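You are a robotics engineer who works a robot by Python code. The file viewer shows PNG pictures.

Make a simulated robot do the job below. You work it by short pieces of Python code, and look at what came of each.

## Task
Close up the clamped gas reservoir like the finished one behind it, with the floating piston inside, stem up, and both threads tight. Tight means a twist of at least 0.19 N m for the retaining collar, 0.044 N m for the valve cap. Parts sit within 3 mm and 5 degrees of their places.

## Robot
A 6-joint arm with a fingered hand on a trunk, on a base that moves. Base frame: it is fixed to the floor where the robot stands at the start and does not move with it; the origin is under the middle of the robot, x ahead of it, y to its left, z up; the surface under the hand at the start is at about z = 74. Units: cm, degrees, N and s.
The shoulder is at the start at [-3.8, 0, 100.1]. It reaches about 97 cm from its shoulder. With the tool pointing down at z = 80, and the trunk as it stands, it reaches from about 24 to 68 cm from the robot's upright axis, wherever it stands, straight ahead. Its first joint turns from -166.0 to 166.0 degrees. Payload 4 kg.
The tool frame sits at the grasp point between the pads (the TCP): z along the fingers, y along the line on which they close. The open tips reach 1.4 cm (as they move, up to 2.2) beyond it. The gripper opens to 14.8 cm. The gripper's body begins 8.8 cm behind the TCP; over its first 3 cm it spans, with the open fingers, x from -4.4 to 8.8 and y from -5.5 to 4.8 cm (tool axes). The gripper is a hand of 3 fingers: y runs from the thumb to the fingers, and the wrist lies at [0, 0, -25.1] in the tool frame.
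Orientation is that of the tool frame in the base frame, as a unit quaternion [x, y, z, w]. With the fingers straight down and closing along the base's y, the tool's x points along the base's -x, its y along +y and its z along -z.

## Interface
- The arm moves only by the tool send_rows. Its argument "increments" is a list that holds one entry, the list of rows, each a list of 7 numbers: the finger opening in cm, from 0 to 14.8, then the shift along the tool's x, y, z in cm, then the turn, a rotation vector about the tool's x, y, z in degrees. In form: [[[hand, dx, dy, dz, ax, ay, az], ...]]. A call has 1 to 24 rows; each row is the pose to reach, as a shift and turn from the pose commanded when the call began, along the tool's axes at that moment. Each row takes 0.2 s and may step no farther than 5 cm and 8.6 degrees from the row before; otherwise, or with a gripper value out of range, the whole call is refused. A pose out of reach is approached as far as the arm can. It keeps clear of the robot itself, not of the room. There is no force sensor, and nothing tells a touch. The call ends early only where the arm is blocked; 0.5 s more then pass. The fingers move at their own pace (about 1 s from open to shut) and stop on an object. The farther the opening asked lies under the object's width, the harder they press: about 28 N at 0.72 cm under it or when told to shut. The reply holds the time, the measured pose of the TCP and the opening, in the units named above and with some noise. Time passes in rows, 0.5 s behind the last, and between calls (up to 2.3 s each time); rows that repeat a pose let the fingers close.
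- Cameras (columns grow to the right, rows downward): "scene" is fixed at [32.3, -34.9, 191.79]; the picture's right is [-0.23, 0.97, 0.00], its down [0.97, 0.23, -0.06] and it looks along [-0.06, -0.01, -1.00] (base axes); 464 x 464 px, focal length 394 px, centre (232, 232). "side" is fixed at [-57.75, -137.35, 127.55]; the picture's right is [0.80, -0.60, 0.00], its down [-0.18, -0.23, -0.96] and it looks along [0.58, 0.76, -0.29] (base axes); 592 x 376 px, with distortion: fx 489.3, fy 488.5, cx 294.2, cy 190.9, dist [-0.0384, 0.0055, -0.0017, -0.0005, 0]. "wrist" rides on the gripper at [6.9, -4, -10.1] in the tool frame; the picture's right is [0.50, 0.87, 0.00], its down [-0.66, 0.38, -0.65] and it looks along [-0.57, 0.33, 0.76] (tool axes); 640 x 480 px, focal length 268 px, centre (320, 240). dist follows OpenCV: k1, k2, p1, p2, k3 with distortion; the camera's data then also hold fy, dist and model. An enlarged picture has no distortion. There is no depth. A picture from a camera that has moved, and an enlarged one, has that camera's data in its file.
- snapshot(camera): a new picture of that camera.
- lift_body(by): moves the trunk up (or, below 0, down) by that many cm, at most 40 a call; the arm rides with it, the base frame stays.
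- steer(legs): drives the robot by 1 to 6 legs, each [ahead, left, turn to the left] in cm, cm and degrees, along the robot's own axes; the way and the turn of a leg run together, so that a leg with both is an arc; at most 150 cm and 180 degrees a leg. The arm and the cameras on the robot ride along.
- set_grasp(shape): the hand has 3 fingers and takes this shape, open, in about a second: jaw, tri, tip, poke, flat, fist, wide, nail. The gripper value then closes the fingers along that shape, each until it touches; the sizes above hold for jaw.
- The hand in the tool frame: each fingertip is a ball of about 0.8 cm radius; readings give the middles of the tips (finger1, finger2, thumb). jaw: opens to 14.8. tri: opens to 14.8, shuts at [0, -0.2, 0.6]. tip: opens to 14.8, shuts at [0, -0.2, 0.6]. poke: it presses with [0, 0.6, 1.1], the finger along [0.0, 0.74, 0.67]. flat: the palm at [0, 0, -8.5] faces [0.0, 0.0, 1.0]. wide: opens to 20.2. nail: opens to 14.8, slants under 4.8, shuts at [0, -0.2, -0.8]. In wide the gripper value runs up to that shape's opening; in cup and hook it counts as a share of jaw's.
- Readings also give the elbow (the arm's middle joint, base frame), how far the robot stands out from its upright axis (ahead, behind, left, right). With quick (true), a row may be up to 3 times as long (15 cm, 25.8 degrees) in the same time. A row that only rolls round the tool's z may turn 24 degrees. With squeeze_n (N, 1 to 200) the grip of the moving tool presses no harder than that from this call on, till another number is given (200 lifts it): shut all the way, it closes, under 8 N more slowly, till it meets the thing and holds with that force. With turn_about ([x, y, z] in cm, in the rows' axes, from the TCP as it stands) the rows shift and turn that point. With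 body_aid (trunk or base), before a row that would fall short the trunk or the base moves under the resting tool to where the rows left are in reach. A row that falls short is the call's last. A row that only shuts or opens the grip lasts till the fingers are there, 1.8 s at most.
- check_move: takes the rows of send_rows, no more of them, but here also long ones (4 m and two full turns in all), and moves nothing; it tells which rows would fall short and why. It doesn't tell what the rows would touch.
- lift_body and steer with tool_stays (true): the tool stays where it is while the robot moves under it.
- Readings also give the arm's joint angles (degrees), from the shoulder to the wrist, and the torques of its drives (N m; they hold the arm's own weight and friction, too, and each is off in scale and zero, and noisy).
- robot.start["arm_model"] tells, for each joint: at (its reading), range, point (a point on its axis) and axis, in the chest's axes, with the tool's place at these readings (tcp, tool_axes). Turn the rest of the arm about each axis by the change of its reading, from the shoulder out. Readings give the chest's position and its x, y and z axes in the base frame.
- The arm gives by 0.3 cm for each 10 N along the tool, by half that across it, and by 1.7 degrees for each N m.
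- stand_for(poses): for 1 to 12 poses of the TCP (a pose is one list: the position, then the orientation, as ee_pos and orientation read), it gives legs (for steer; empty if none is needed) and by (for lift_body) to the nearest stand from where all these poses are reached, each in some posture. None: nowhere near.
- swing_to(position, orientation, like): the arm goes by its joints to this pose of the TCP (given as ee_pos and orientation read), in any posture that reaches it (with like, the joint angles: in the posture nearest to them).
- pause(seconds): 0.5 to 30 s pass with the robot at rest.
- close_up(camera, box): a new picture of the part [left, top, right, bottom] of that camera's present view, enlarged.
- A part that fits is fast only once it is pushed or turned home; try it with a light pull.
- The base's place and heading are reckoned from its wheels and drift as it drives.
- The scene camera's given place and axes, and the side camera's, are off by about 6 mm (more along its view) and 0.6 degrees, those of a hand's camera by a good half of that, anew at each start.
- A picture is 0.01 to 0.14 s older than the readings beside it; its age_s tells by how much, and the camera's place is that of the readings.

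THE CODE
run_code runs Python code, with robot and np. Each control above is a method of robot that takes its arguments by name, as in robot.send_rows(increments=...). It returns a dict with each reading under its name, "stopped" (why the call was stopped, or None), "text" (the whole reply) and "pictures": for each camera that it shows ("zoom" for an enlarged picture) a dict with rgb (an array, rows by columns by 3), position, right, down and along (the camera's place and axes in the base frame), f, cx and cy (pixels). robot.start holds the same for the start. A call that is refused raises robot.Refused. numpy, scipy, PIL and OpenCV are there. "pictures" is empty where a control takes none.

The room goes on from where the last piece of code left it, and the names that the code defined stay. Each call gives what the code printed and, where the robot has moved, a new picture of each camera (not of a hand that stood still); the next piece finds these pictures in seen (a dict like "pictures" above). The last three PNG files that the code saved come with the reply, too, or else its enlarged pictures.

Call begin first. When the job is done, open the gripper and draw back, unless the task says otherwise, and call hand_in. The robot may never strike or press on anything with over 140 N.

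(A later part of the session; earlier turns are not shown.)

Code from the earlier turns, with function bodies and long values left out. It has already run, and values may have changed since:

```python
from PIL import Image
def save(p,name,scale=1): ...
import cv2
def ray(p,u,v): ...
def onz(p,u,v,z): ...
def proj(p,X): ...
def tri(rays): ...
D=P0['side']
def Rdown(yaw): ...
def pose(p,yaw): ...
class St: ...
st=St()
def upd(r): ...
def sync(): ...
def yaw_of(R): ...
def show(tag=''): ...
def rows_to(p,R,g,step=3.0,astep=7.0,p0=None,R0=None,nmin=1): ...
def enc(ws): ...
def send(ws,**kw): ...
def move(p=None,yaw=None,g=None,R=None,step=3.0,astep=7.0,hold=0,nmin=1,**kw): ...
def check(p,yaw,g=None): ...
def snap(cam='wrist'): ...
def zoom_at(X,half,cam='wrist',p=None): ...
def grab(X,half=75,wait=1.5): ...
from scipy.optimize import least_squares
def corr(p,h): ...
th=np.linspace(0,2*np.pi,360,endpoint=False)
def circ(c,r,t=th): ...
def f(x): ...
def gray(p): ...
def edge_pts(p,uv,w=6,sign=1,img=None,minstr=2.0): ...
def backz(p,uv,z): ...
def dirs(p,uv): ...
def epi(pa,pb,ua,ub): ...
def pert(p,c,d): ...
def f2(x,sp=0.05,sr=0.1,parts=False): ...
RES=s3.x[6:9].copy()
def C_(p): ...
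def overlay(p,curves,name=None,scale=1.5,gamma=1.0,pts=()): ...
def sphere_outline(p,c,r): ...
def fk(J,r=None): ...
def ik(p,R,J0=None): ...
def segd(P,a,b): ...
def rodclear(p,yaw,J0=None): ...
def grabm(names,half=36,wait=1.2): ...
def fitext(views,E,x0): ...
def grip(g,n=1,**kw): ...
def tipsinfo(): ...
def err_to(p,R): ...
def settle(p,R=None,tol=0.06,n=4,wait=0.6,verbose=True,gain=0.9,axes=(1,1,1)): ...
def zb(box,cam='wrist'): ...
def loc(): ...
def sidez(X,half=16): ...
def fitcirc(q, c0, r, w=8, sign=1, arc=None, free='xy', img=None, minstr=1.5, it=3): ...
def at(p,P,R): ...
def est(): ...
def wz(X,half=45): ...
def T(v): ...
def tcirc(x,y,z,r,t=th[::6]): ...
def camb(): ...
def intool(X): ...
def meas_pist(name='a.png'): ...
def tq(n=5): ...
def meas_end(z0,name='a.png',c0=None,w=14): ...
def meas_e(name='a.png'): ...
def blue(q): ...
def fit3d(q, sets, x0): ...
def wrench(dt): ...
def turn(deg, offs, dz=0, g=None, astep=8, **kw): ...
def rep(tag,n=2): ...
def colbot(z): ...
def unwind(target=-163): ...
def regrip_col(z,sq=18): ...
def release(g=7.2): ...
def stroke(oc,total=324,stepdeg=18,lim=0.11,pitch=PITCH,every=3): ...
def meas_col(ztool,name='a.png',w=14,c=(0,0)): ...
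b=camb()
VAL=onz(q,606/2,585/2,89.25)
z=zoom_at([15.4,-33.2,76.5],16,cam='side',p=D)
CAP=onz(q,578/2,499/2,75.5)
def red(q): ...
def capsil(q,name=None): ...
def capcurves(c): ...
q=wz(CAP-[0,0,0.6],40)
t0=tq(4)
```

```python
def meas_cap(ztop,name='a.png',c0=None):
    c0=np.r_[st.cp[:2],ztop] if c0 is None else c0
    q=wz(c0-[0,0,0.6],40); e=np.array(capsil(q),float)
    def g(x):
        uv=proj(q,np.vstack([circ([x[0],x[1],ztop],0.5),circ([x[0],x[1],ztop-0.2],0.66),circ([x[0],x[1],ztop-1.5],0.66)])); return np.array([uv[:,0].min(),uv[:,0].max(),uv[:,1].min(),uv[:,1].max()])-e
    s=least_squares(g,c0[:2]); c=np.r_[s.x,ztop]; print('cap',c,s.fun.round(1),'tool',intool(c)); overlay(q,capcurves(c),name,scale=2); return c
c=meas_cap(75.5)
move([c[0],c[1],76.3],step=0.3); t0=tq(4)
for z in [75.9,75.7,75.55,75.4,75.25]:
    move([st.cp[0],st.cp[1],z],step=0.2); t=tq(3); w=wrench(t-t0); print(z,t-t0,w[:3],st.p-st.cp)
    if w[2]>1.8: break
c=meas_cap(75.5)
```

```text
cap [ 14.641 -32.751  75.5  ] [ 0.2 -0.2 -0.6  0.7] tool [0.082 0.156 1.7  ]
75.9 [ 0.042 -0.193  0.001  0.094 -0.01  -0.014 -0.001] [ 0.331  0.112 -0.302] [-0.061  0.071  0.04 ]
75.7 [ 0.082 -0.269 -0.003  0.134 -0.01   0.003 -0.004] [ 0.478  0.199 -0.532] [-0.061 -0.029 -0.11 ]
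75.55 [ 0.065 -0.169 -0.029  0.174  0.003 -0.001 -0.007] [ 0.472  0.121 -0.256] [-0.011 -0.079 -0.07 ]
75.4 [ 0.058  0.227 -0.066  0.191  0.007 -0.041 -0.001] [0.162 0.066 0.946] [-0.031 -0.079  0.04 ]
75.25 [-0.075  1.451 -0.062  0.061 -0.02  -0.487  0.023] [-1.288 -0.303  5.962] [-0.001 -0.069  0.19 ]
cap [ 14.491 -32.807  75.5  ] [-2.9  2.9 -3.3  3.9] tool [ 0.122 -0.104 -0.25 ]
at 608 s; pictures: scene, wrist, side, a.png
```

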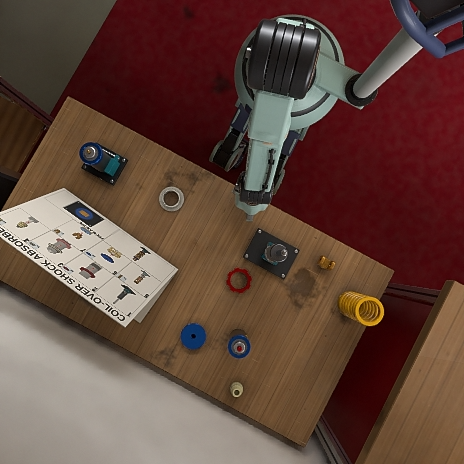

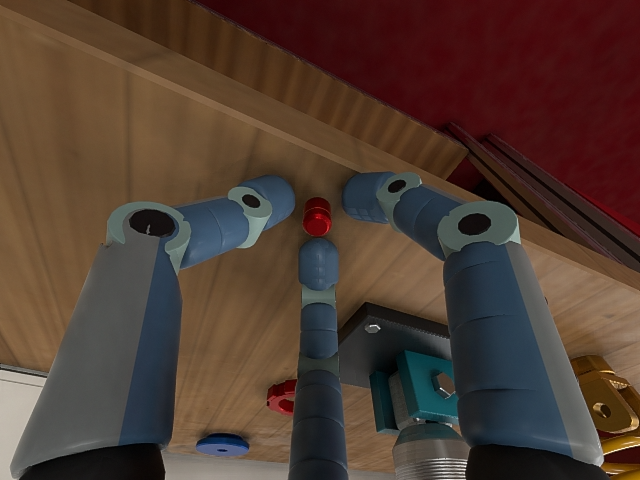

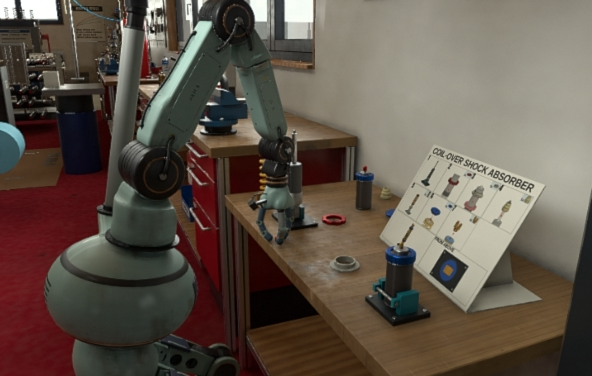

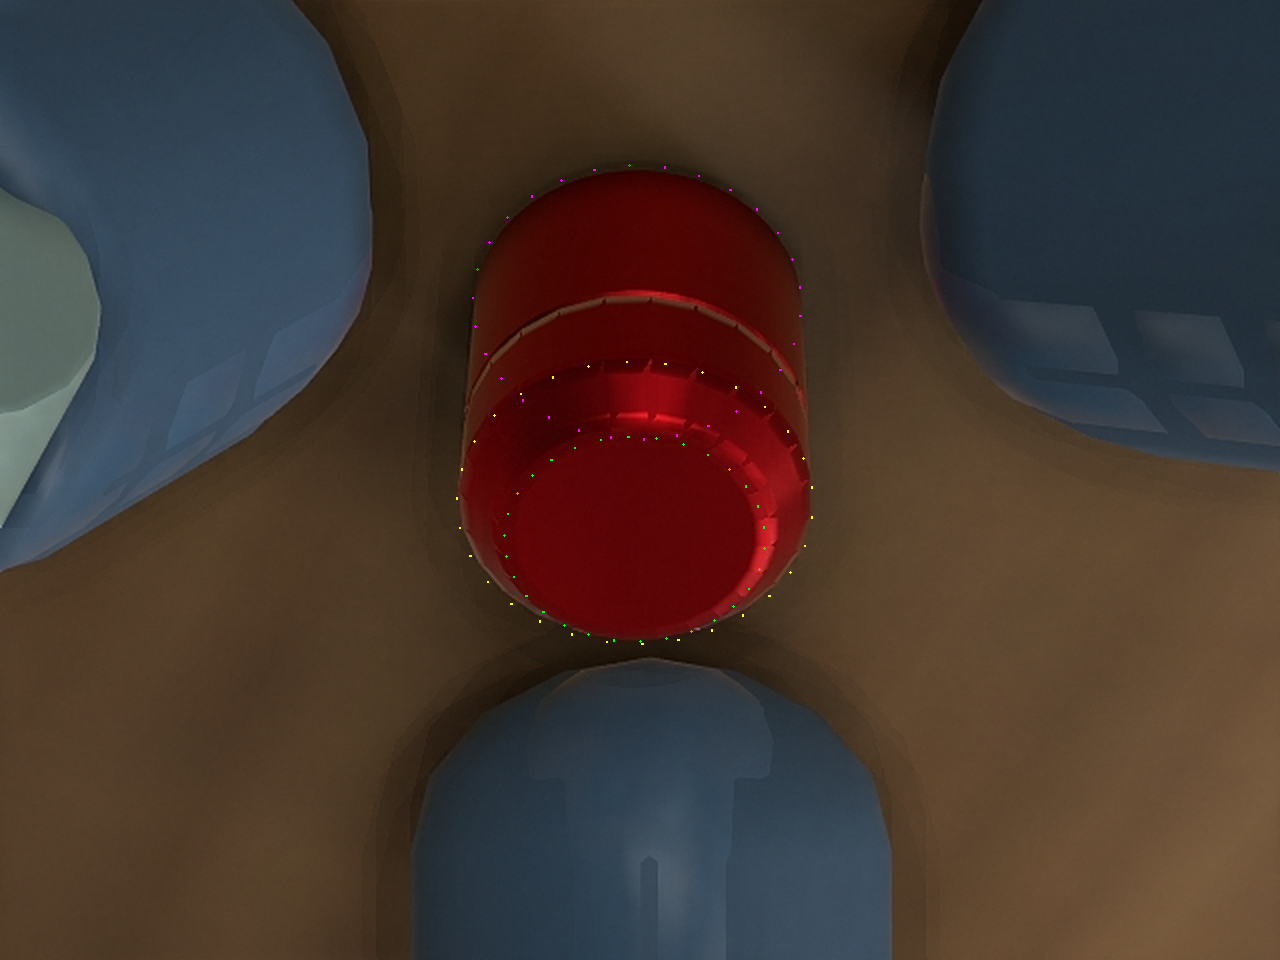

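```python
move([st.cp[0],st.cp[1],75.55],step=0.15); print(wrench(tq(2)-t0)[:3]); c=meas_cap(75.5)
grip(0,1,squeeze_n=5); grip(0,3); tipsinfo(); grip(0,3,squeeze_n=10); tipsinfo(); print(wrench(tq(2)-t0)[:3])
q=wz(T([0,0,0.6]),40); a=overlay(q,capcurves(c),scale=1.4)
move(st.cp+[0,0,1.5],step=0.3); move(st.cp+[0,0,2],step=0.8); upd(robot.pause(seconds=0.6)); show(); tipsinfo()
q=wz(T([0,0,0.6]),40); b=overlay(q,capcurves(c+[0,0,3.5]),scale=1.4); Image.fromarray(np.hstack([a,b])).save('a.png')
z=zoom_at([15.4,-33.2,79],16,cam='side',p=D); save(z,'b.png',2)
```

```text
[ 0.489 -0.118  0.068]
cap [ 14.644 -32.783  75.5  ] [-0.7  0.7 -1.1  1.3] tool [-0.014 -0.029  0.05 ]
jaw cmd 0 w 0.98 [[1.06, 0.65, 0.64], [-1.02, 0.63, 0.45], [0.11, -1.23, 0.6]] r [1.24 1.2  1.23]
jaw cmd 0 w 1.03 [[1.23, 0.54, 0.41], [-1.02, 0.59, 0.53], [-0.02, -1.13, 0.62]] r [1.34 1.18 1.13]
[ 0.535 -0.066 -0.253]
 p [ 14.74 -32.64  78.79] yaw -20.1 tilt [ 0.206 -0.153] d [ 0.099  0.111 -0.26 ] g 0.97 J [-14.4, 9.3, 0.0, 135.6, -7.1, 24.2, -63.7] T [0.03, -13.87, -0.17, -3.25, -0.03, 0.03, 0.04] stop None
jaw cmd 0 w 0.97 [[1.08, 0.61, 0.49], [-1.02, 0.59, 0.53], [0.04, -1.17, 0.51]] r [1.24 1.18 1.17]
at 616 s; pictures: scene, wrist, side, a.png, b.png
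```

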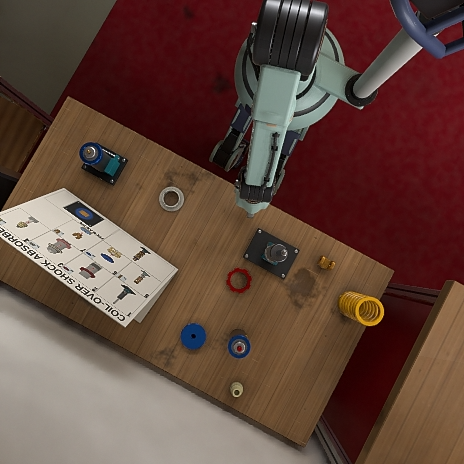

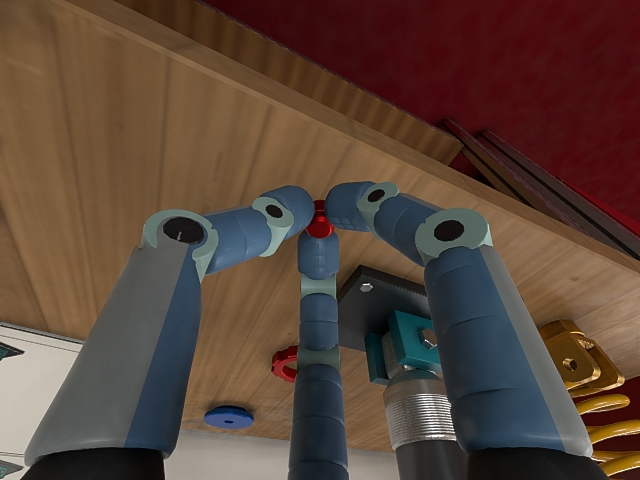

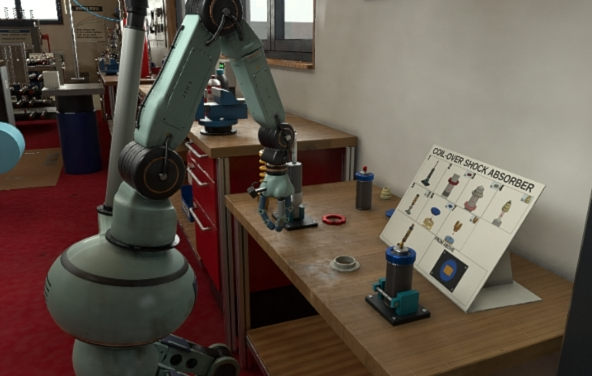

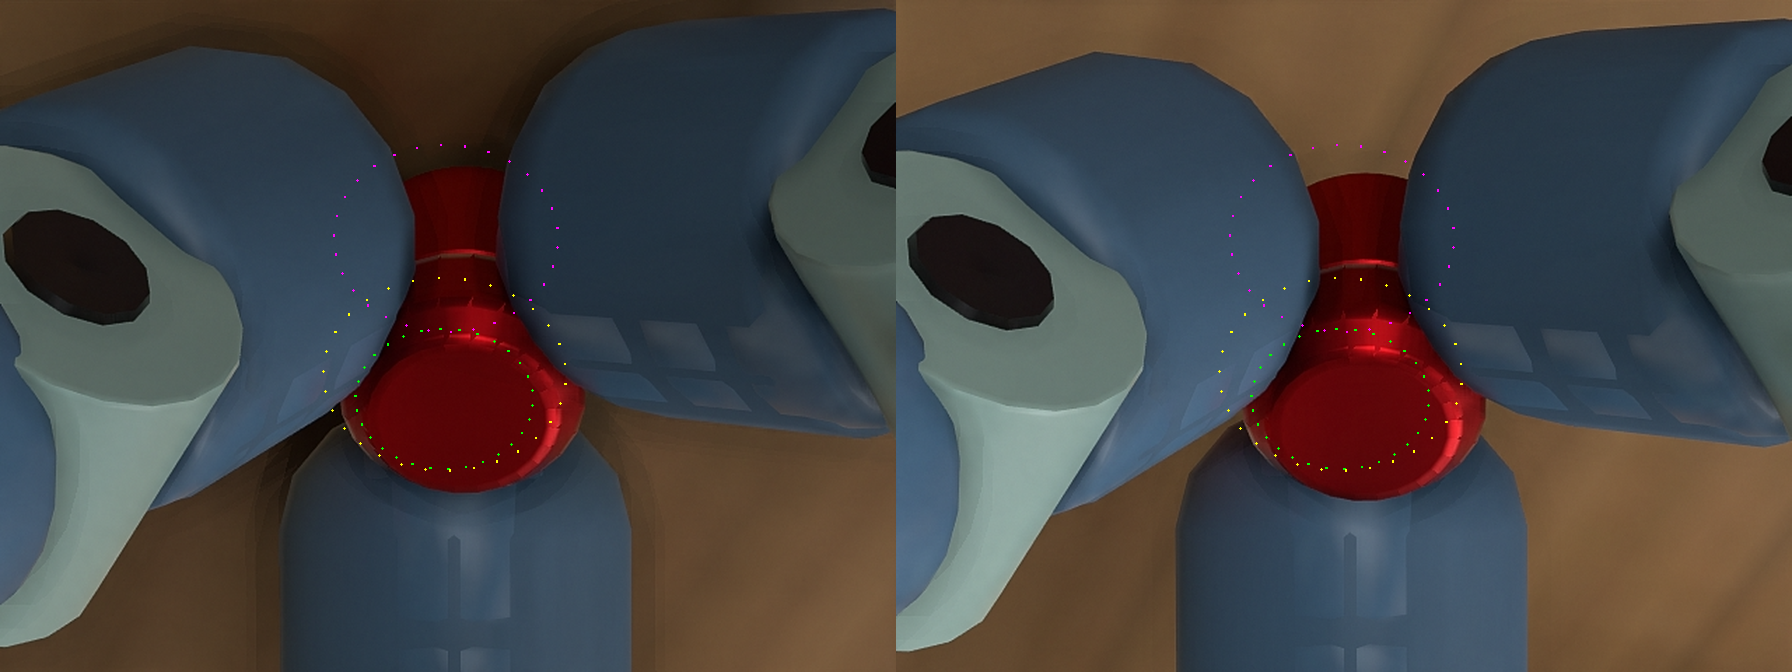

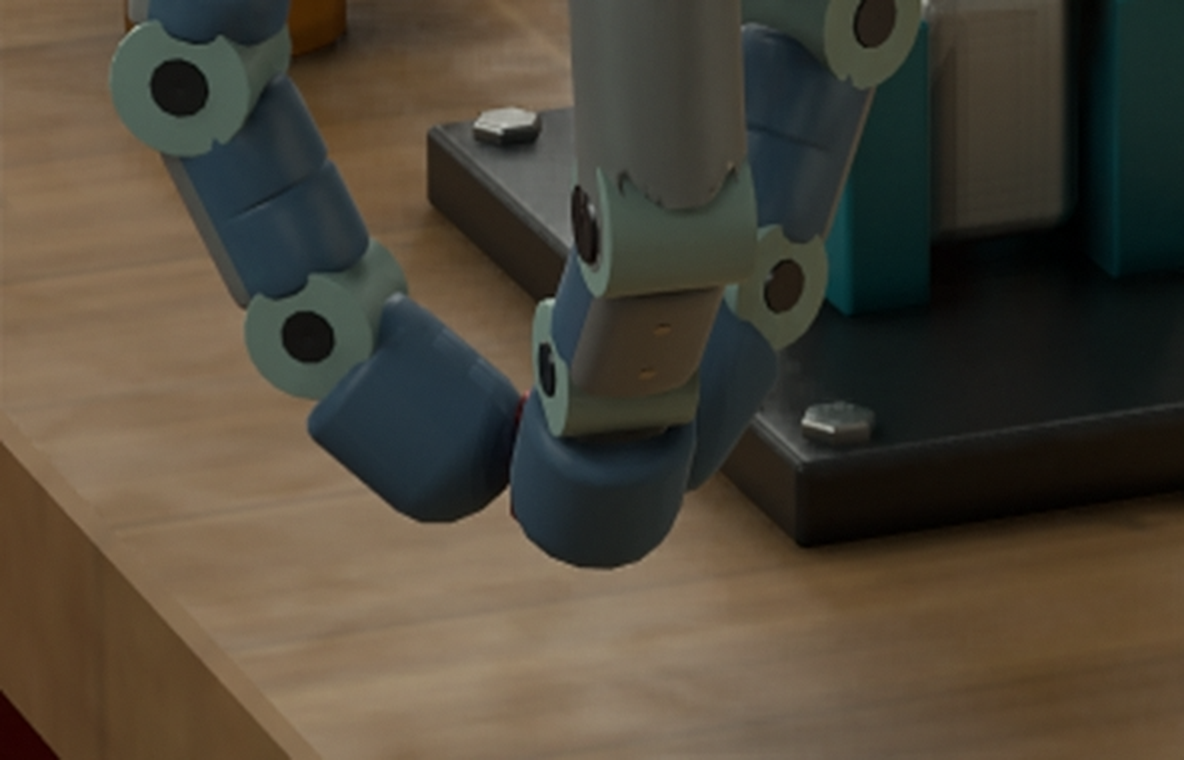

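```python
move([14.6,-33,90],step=2); move([14,-50,97],yaw=-60,step=2.5); move([13.5,-77.75,97],yaw=-110,step=2.5); move([13.5,-77.75,91.4],step=1); upd(robot.pause(seconds=1)); show(); tipsinfo()
q=wz(T([0,0,1.3]),40); overlay(q,[circ(VAL,0.38,th[::12])],'a.png',scale=2)
def sidez2(): return robot.close_up(camera='side',box=[377,224,427,256])['pictures']['zoom']
z=sidez2(); save(z,'b.png',2.5); print(z['f'])
```

```text
p [ 13.53 -77.77  91.21] yaw -110.1 tilt [ 0.225 -0.122] d [ 0.03 -0.02 -0.19] g 1.03 J [42.3, 24.9, 0.0, 84.6, 8.7, 62.1, -40.2] T [2.6, -20.82, -0.21, -6.34, 0.03, 0.04, 0.03] stop None
jaw cmd 0 w 1.03 [[0.97, 0.69, 0.47], [-0.91, 0.58, 0.44], [0.04, -0.98, 0.51]] r [1.19 1.08 0.98]
5738.2
at 625 s; pictures: scene, wrist, side, a.png, b.png
```

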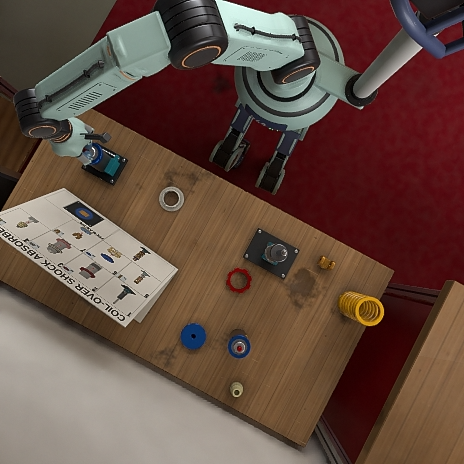

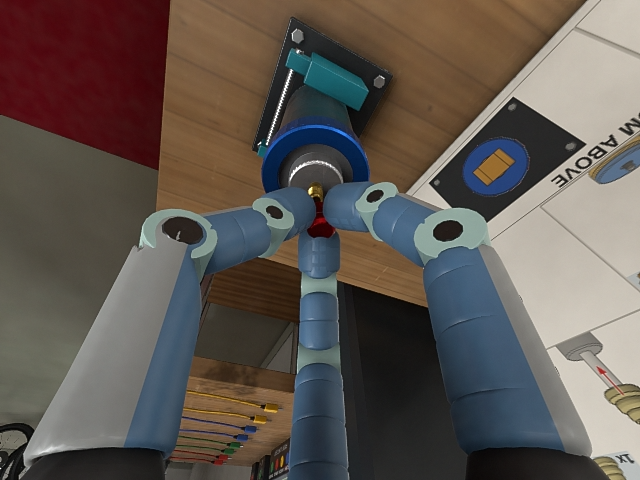

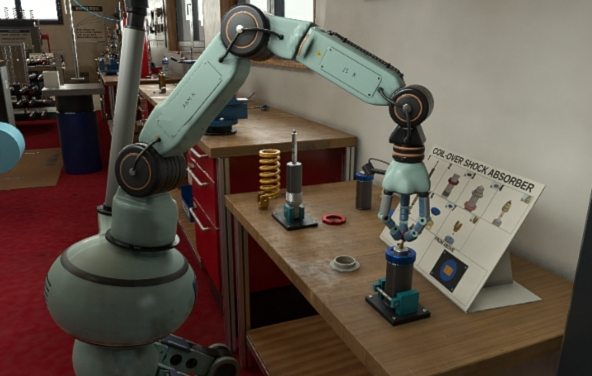

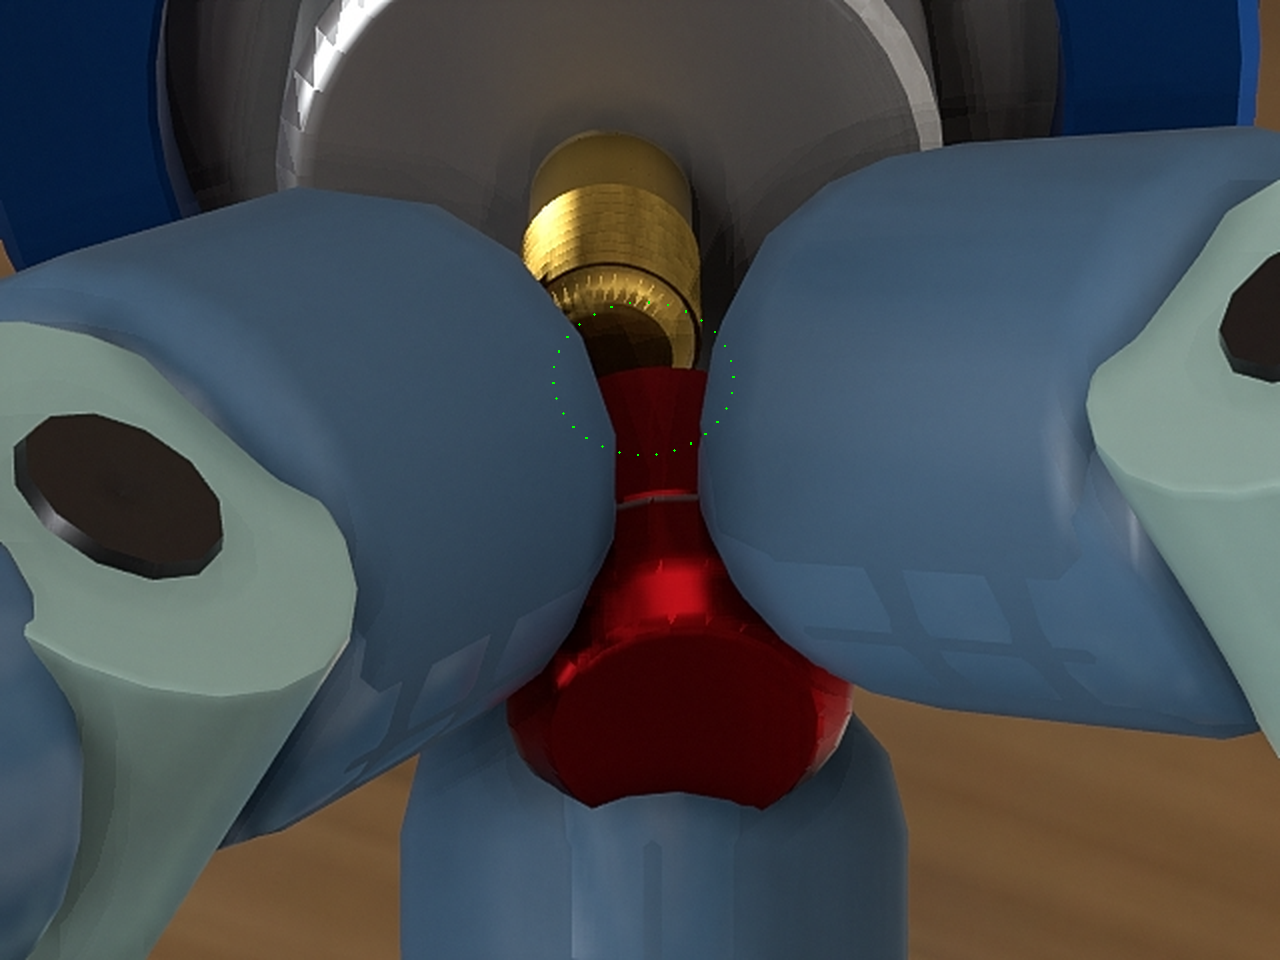

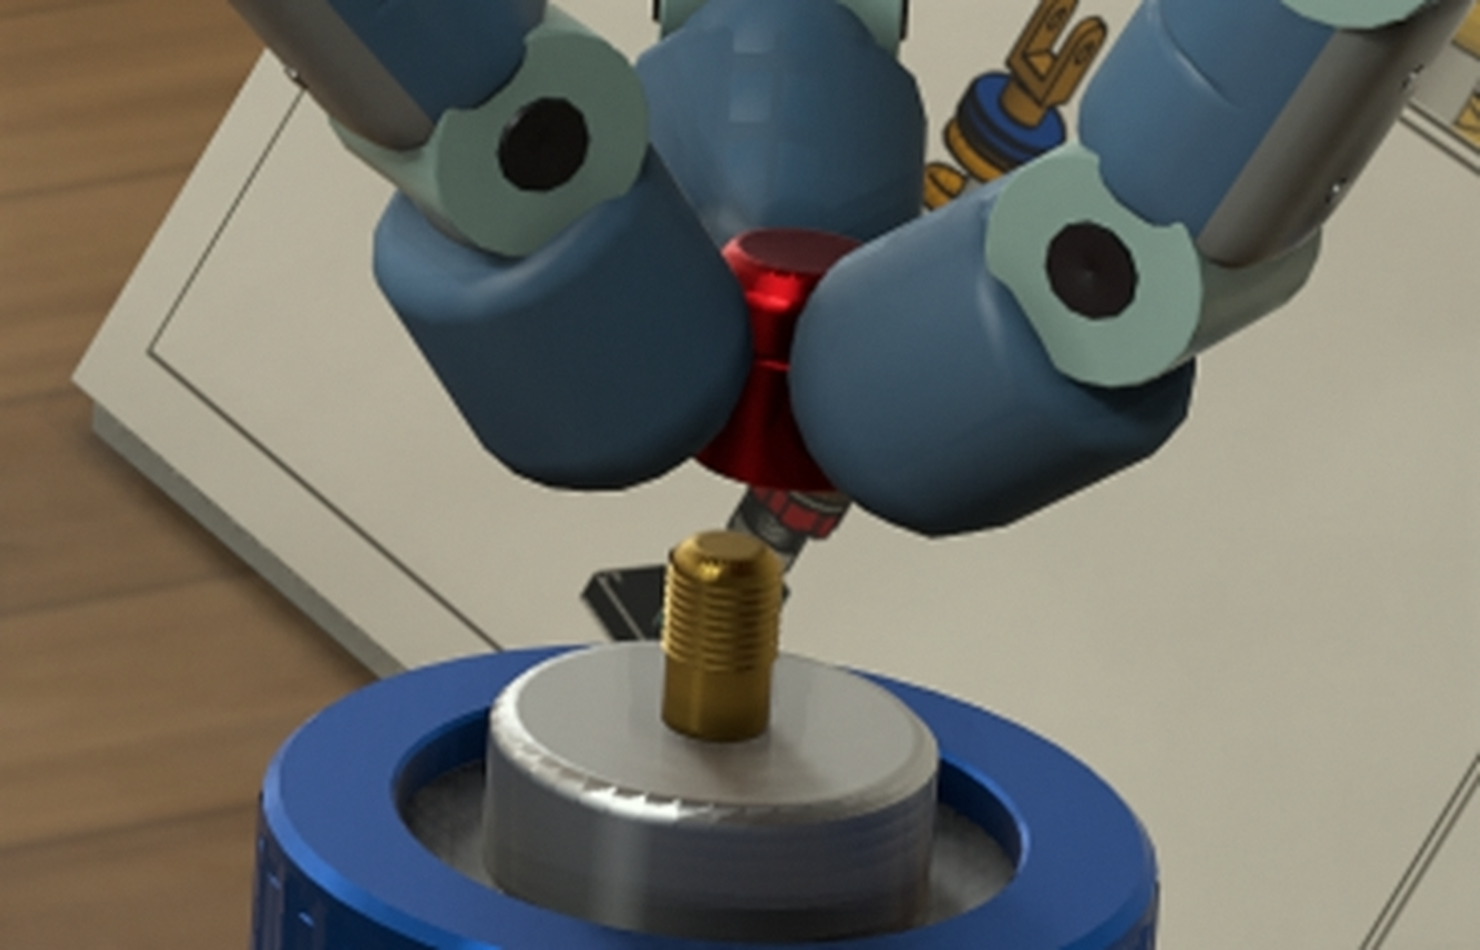

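```python
vt=onz(q,614/2,352/2,89.25); ct=onz(q,680/2,722/2,st.cp[2]-0.05); print(vt,ct,ct-vt,intool(ct))
ur=q['right'][:2]/np.linalg.norm(q['right'][:2]); us=np.array([np.cos(np.radians(-50)),np.sin(np.radians(-50))])
o=np.linalg.solve(np.array([ur,us]),[ur@(ct-vt)[:2],0.41]); print(o)
move(st.cp+np.r_[-o*0.95,-0.3],step=0.2); upd(robot.pause(seconds=1)); show()
q=wz(T([0,0,1.1]),40); overlay(q,[circ(VAL,0.38,th[::12])],'a.png',scale=2)
z=sidez2(); save(z,'b.png',2.5)
```

```text
[ 13.388 -77.727  89.25 ] [ 13.699 -77.97   91.35 ] [ 0.311 -0.243  2.1  ] [-0.139  0.262  0.05 ]
[ 0.316 -0.27 ]
 p [ 13.26 -77.39  91.12] yaw -110.1 tilt [ 0.225 -0.122] d [0.06  0.104 0.02 ] g 1.04 J [42.3, 24.4, 0.0, 85.8, 8.8, 61.5, -40.4] T [2.74, -20.77, -0.26, -6.14, 0.0, 0.04, 0.02] stop None
at 627 s; pictures: scene, wrist, side, a.png, b.png
```

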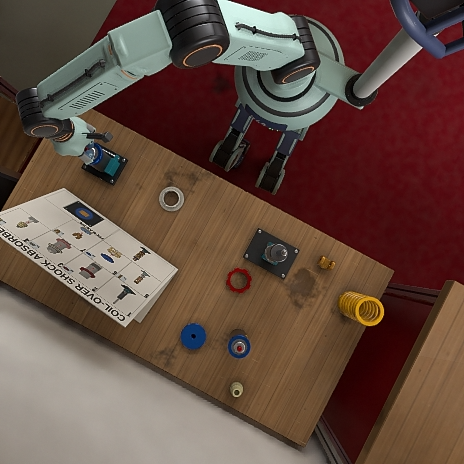

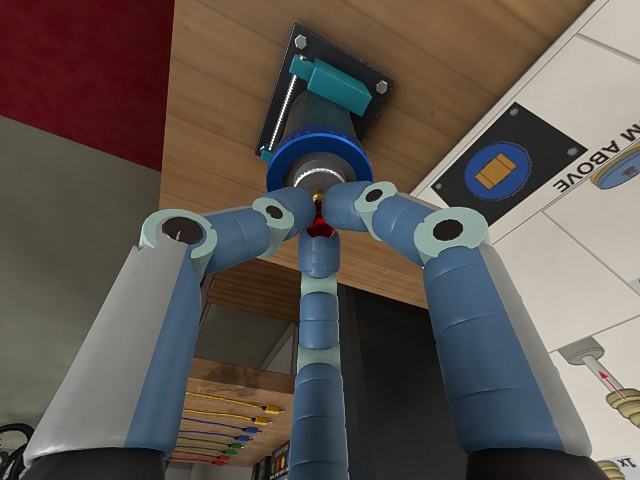

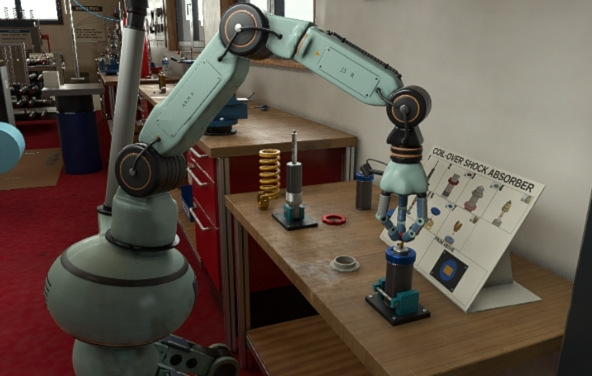

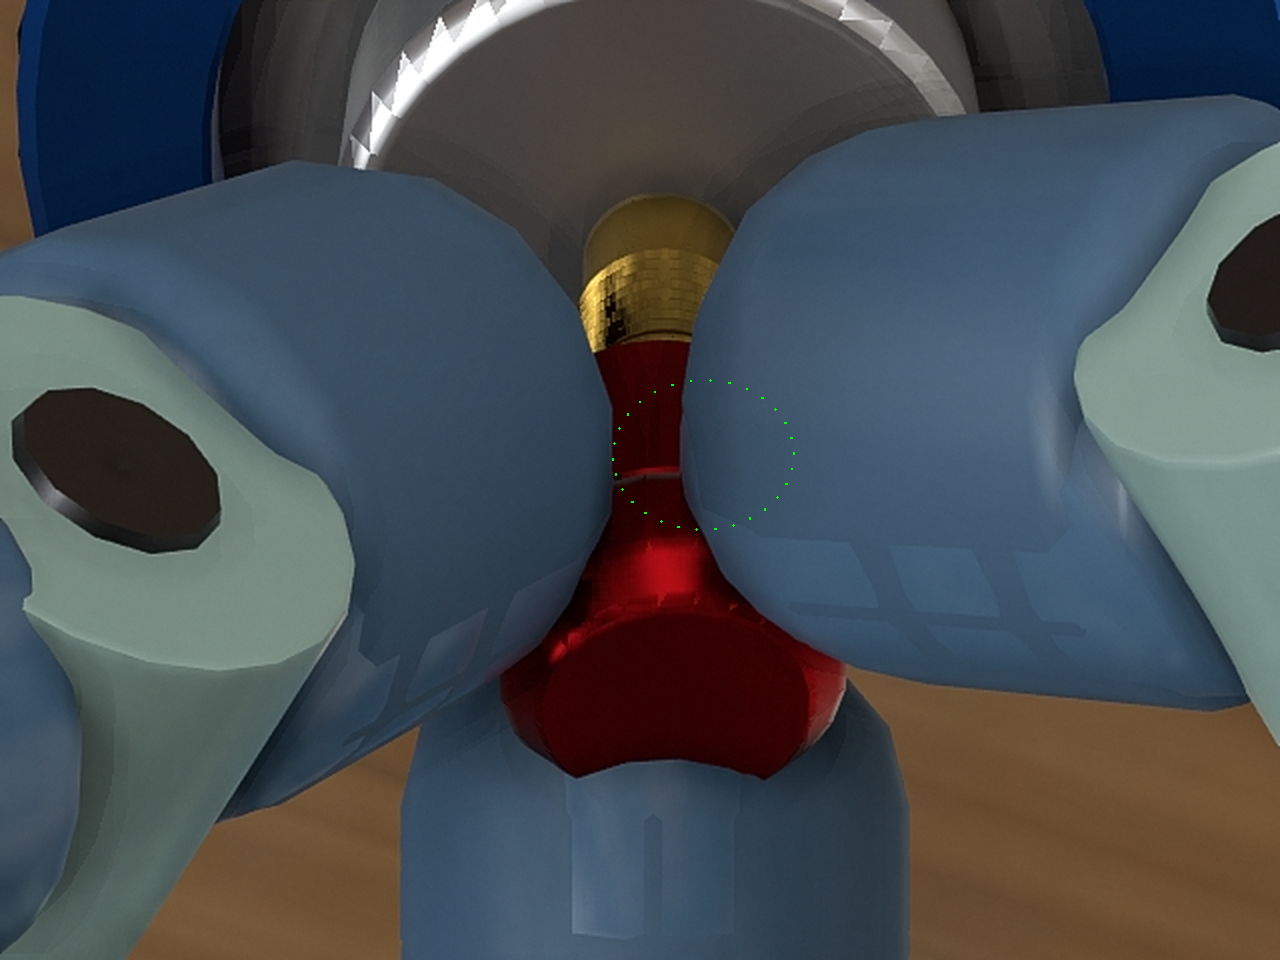

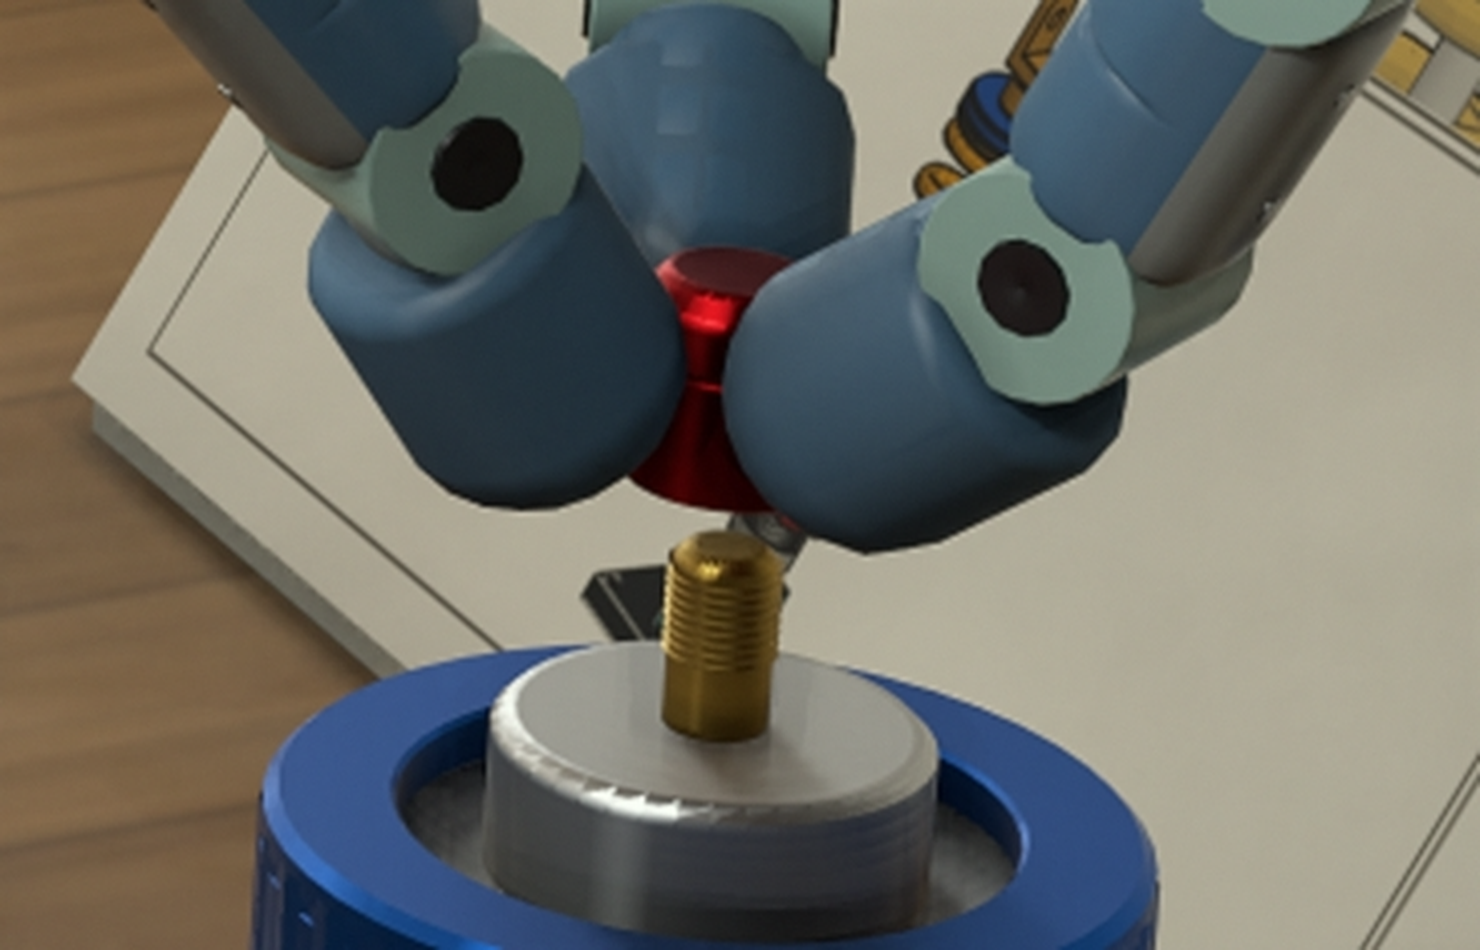

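```python
t0=tq(6); print(t0)
for z in [90.8,90.6,90.45,90.3,90.2,90.1,90.0,89.9,89.8,89.7]:
    move([st.cp[0],st.cp[1],z],step=0.1); w,tw=rep(z,n=3)
    if w[2]>1.5: break
q=wz(T([0,0,1.1]),40); save(q,'a.png',2)
z=sidez2(); save(z,'b.png',2.5)
```

```text
[  2.755 -20.672  -0.26   -6.153  -0.003   0.038   0.025]
90.8 J7 -40.5 yaw lag -0.1 cz 90.80 d [0.04 0.   0.04] F [ 0.   0.  -0.1] tw 0.005 g 1.02
90.6 J7 -40.5 yaw lag -0.1 cz 90.60 d [-0.08  0.16 -0.12] F [0.1 0.  0.2] tw 0.012 g 0.99
90.45 J7 -40.4 yaw lag -0.1 cz 90.45 d [ 0.08  0.24 -0.1 ] F [ 1.4 -1.8  2.3] tw -0.005 g 1.03
at 638 s; pictures: scene, wrist, side, a.png, b.png
```

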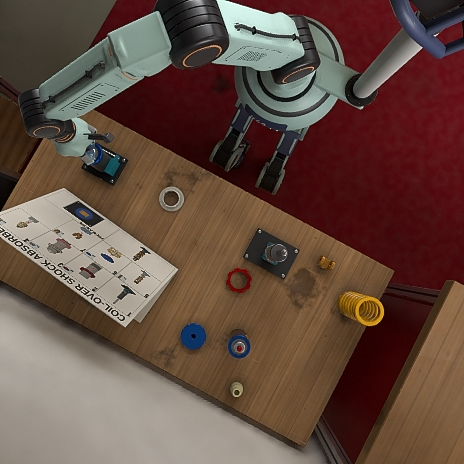

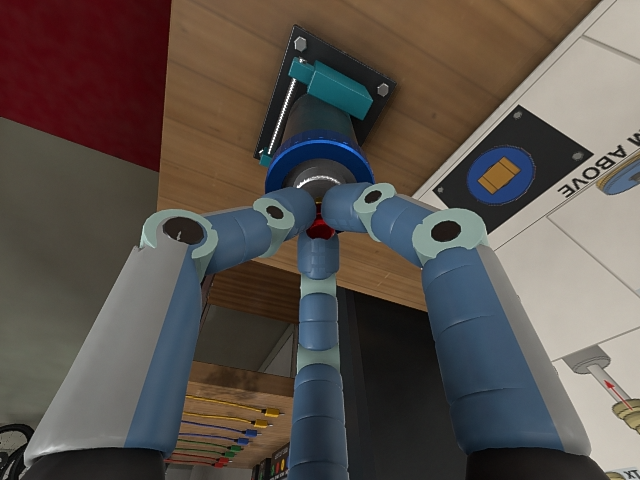

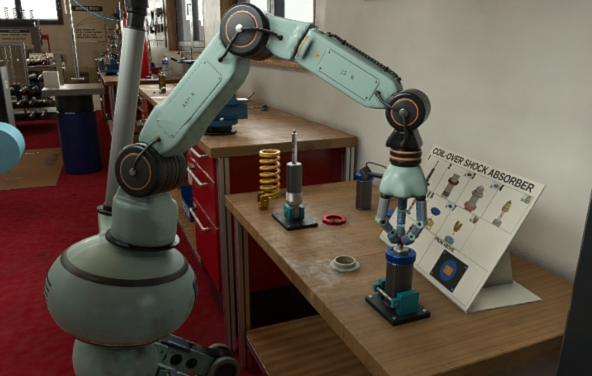

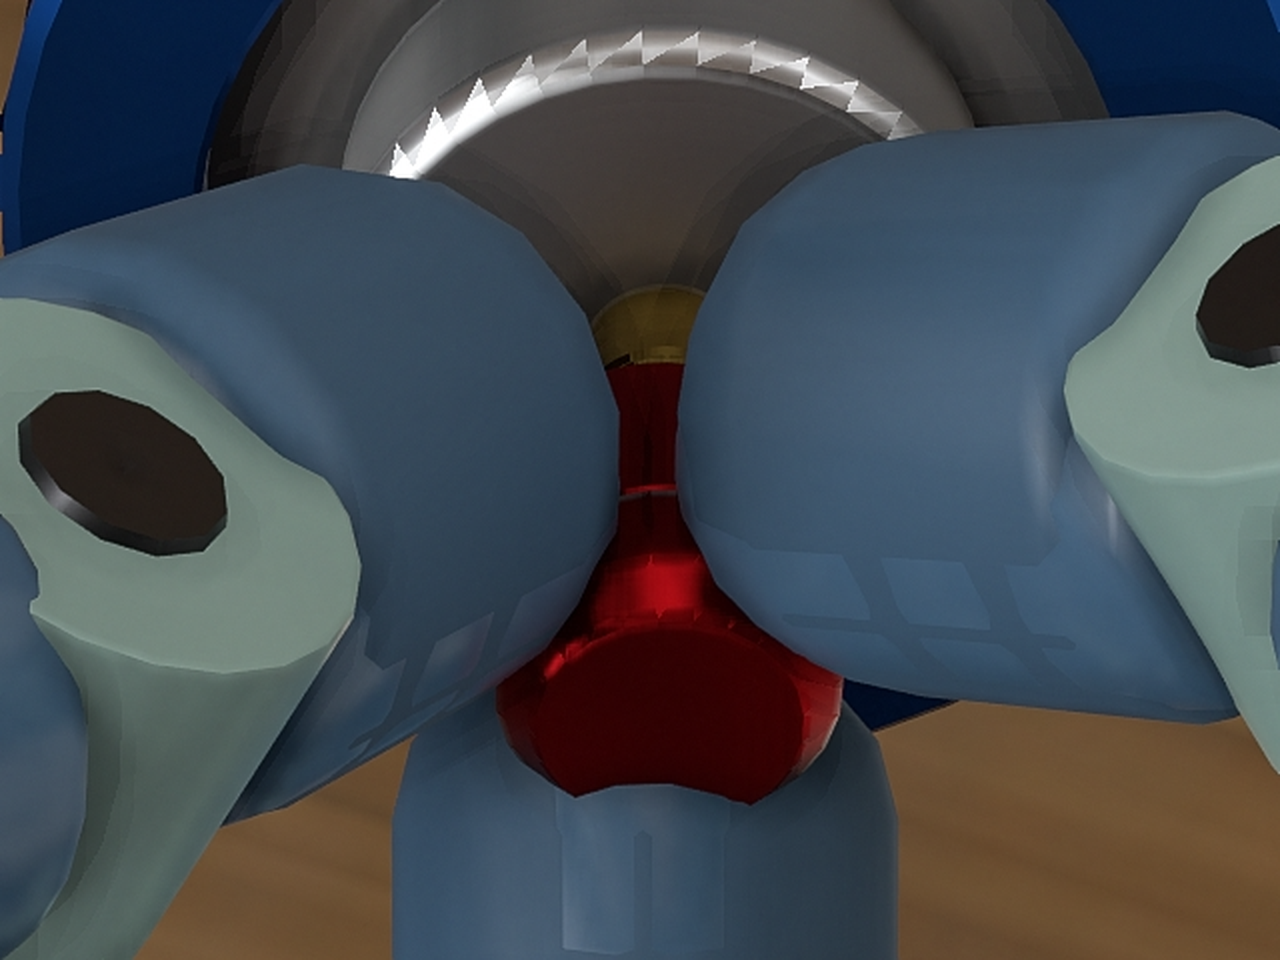

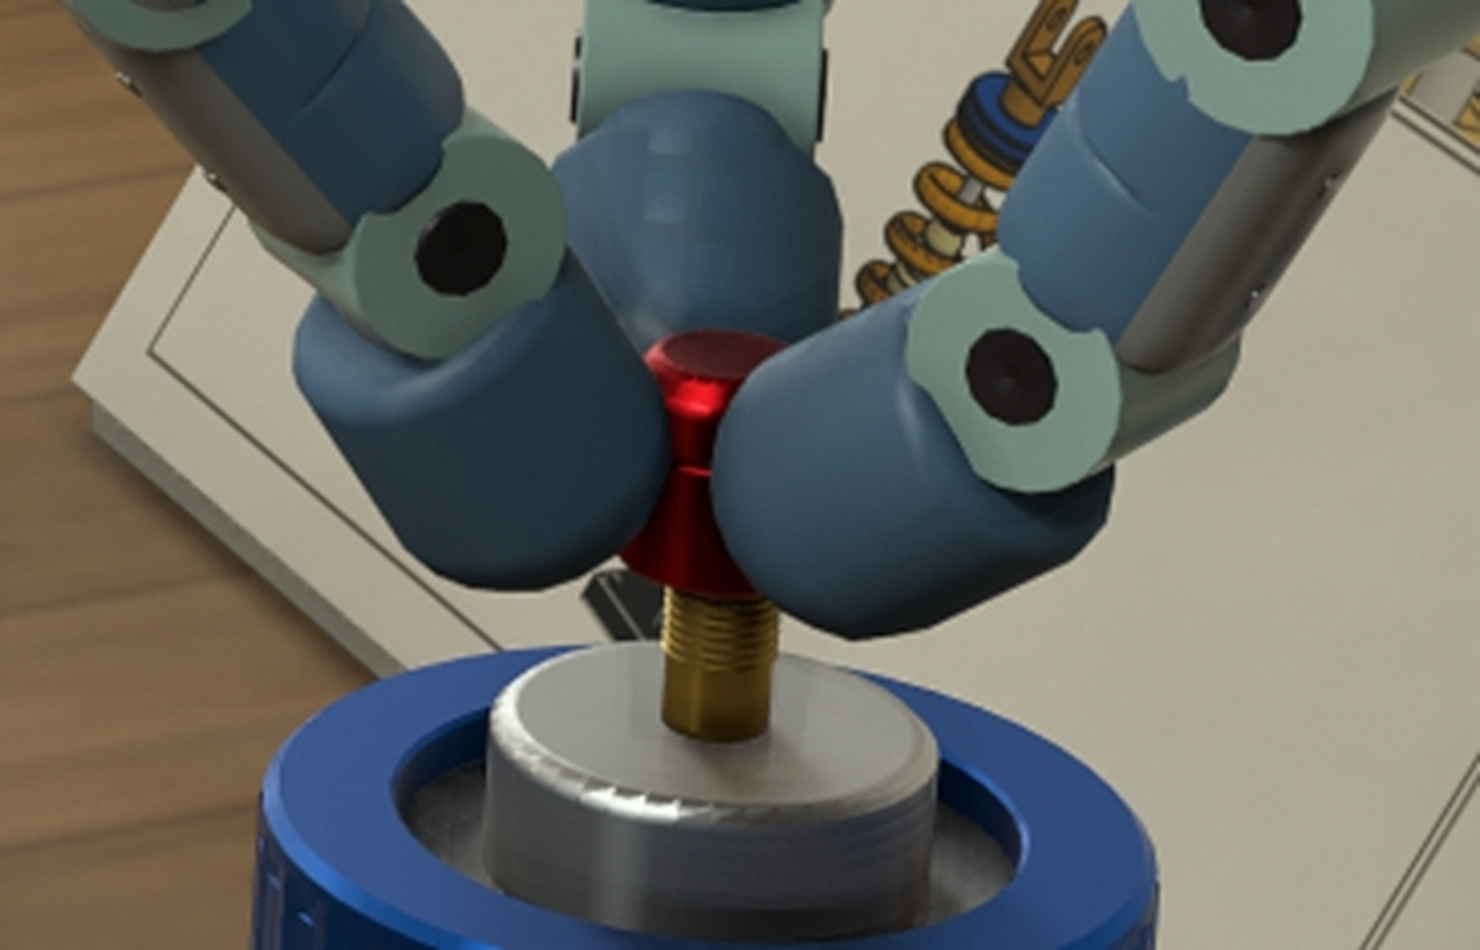

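```python
move(st.cp+np.r_[us*0.09,0],step=0.1); w,tw=rep('shift',n=3)
for k in range(9):
    lat=np.clip(w[:2]*0.025,-0.06,0.06)*(np.linalg.norm(w[:2])>0.6)
    dz=-0.1 if w[2]<1.5 else 0
    move(st.cp+np.r_[lat,dz],step=0.1); w,tw=rep(k,n=3)
    if w[2]>2 and np.linalg.norm(w[:2])<0.45*w[2]: break
q=wz(T([0,0,1.1]),40); save(q,'a.png',2)
z=sidez2(); save(z,'b.png',2.5)
```

```text
shift J7 -40.4 yaw lag -0.1 cz 90.45 d [ 0.    0.28 -0.13] F [ 0.8 -0.7 -0.2] tw -0.012 g 1.03
0 J7 -40.4 yaw lag -0.1 cz 90.35 d [ 0.16  0.13 -0.17] F [ 0.   0.2 -0.2] tw 0.015 g 1.03
1 J7 -40.4 yaw lag -0.1 cz 90.25 d [-0.04  0.25 -0.17] F [ 0.1  0.6 -1.2] tw -0.002 g 1.0
2 J7 -40.4 yaw lag -0.1 cz 90.15 d [-0.06  0.22 -0.12] F [0.4 0.4 1.7] tw 0.005 g 1.01
3 J7 -40.5 yaw lag -0.1 cz 90.15 d [-0.07  0.22 -0.12] F [0.3 0.6 1.6] tw 0.005 g 1.01
4 J7 -40.4 yaw lag -0.1 cz 90.15 d [-0.08  0.22 -0.1 ] F [0.2 0.2 0.4] tw -0.005 g 1.01
5 J7 -40.5 yaw lag -0.1 cz 90.05 d [-0.09  0.19 -0.04] F [-0.8  2.1  1.6] tw 0.005 g 1.03
6 J7 -40.5 yaw lag -0.1 cz 90.05 d [-0.07  0.14 -0.04] F [-1.   2.3  1.4] tw 0.002 g 1.03
7 J7 -40.5 yaw lag -0.1 cz 89.95 d [ 0.02 -0.01  0.14] F [-0.3  0.7  3.9] tw 0.012 g 0.98
at 656 s; pictures: scene, wrist, side, a.png, b.png
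```

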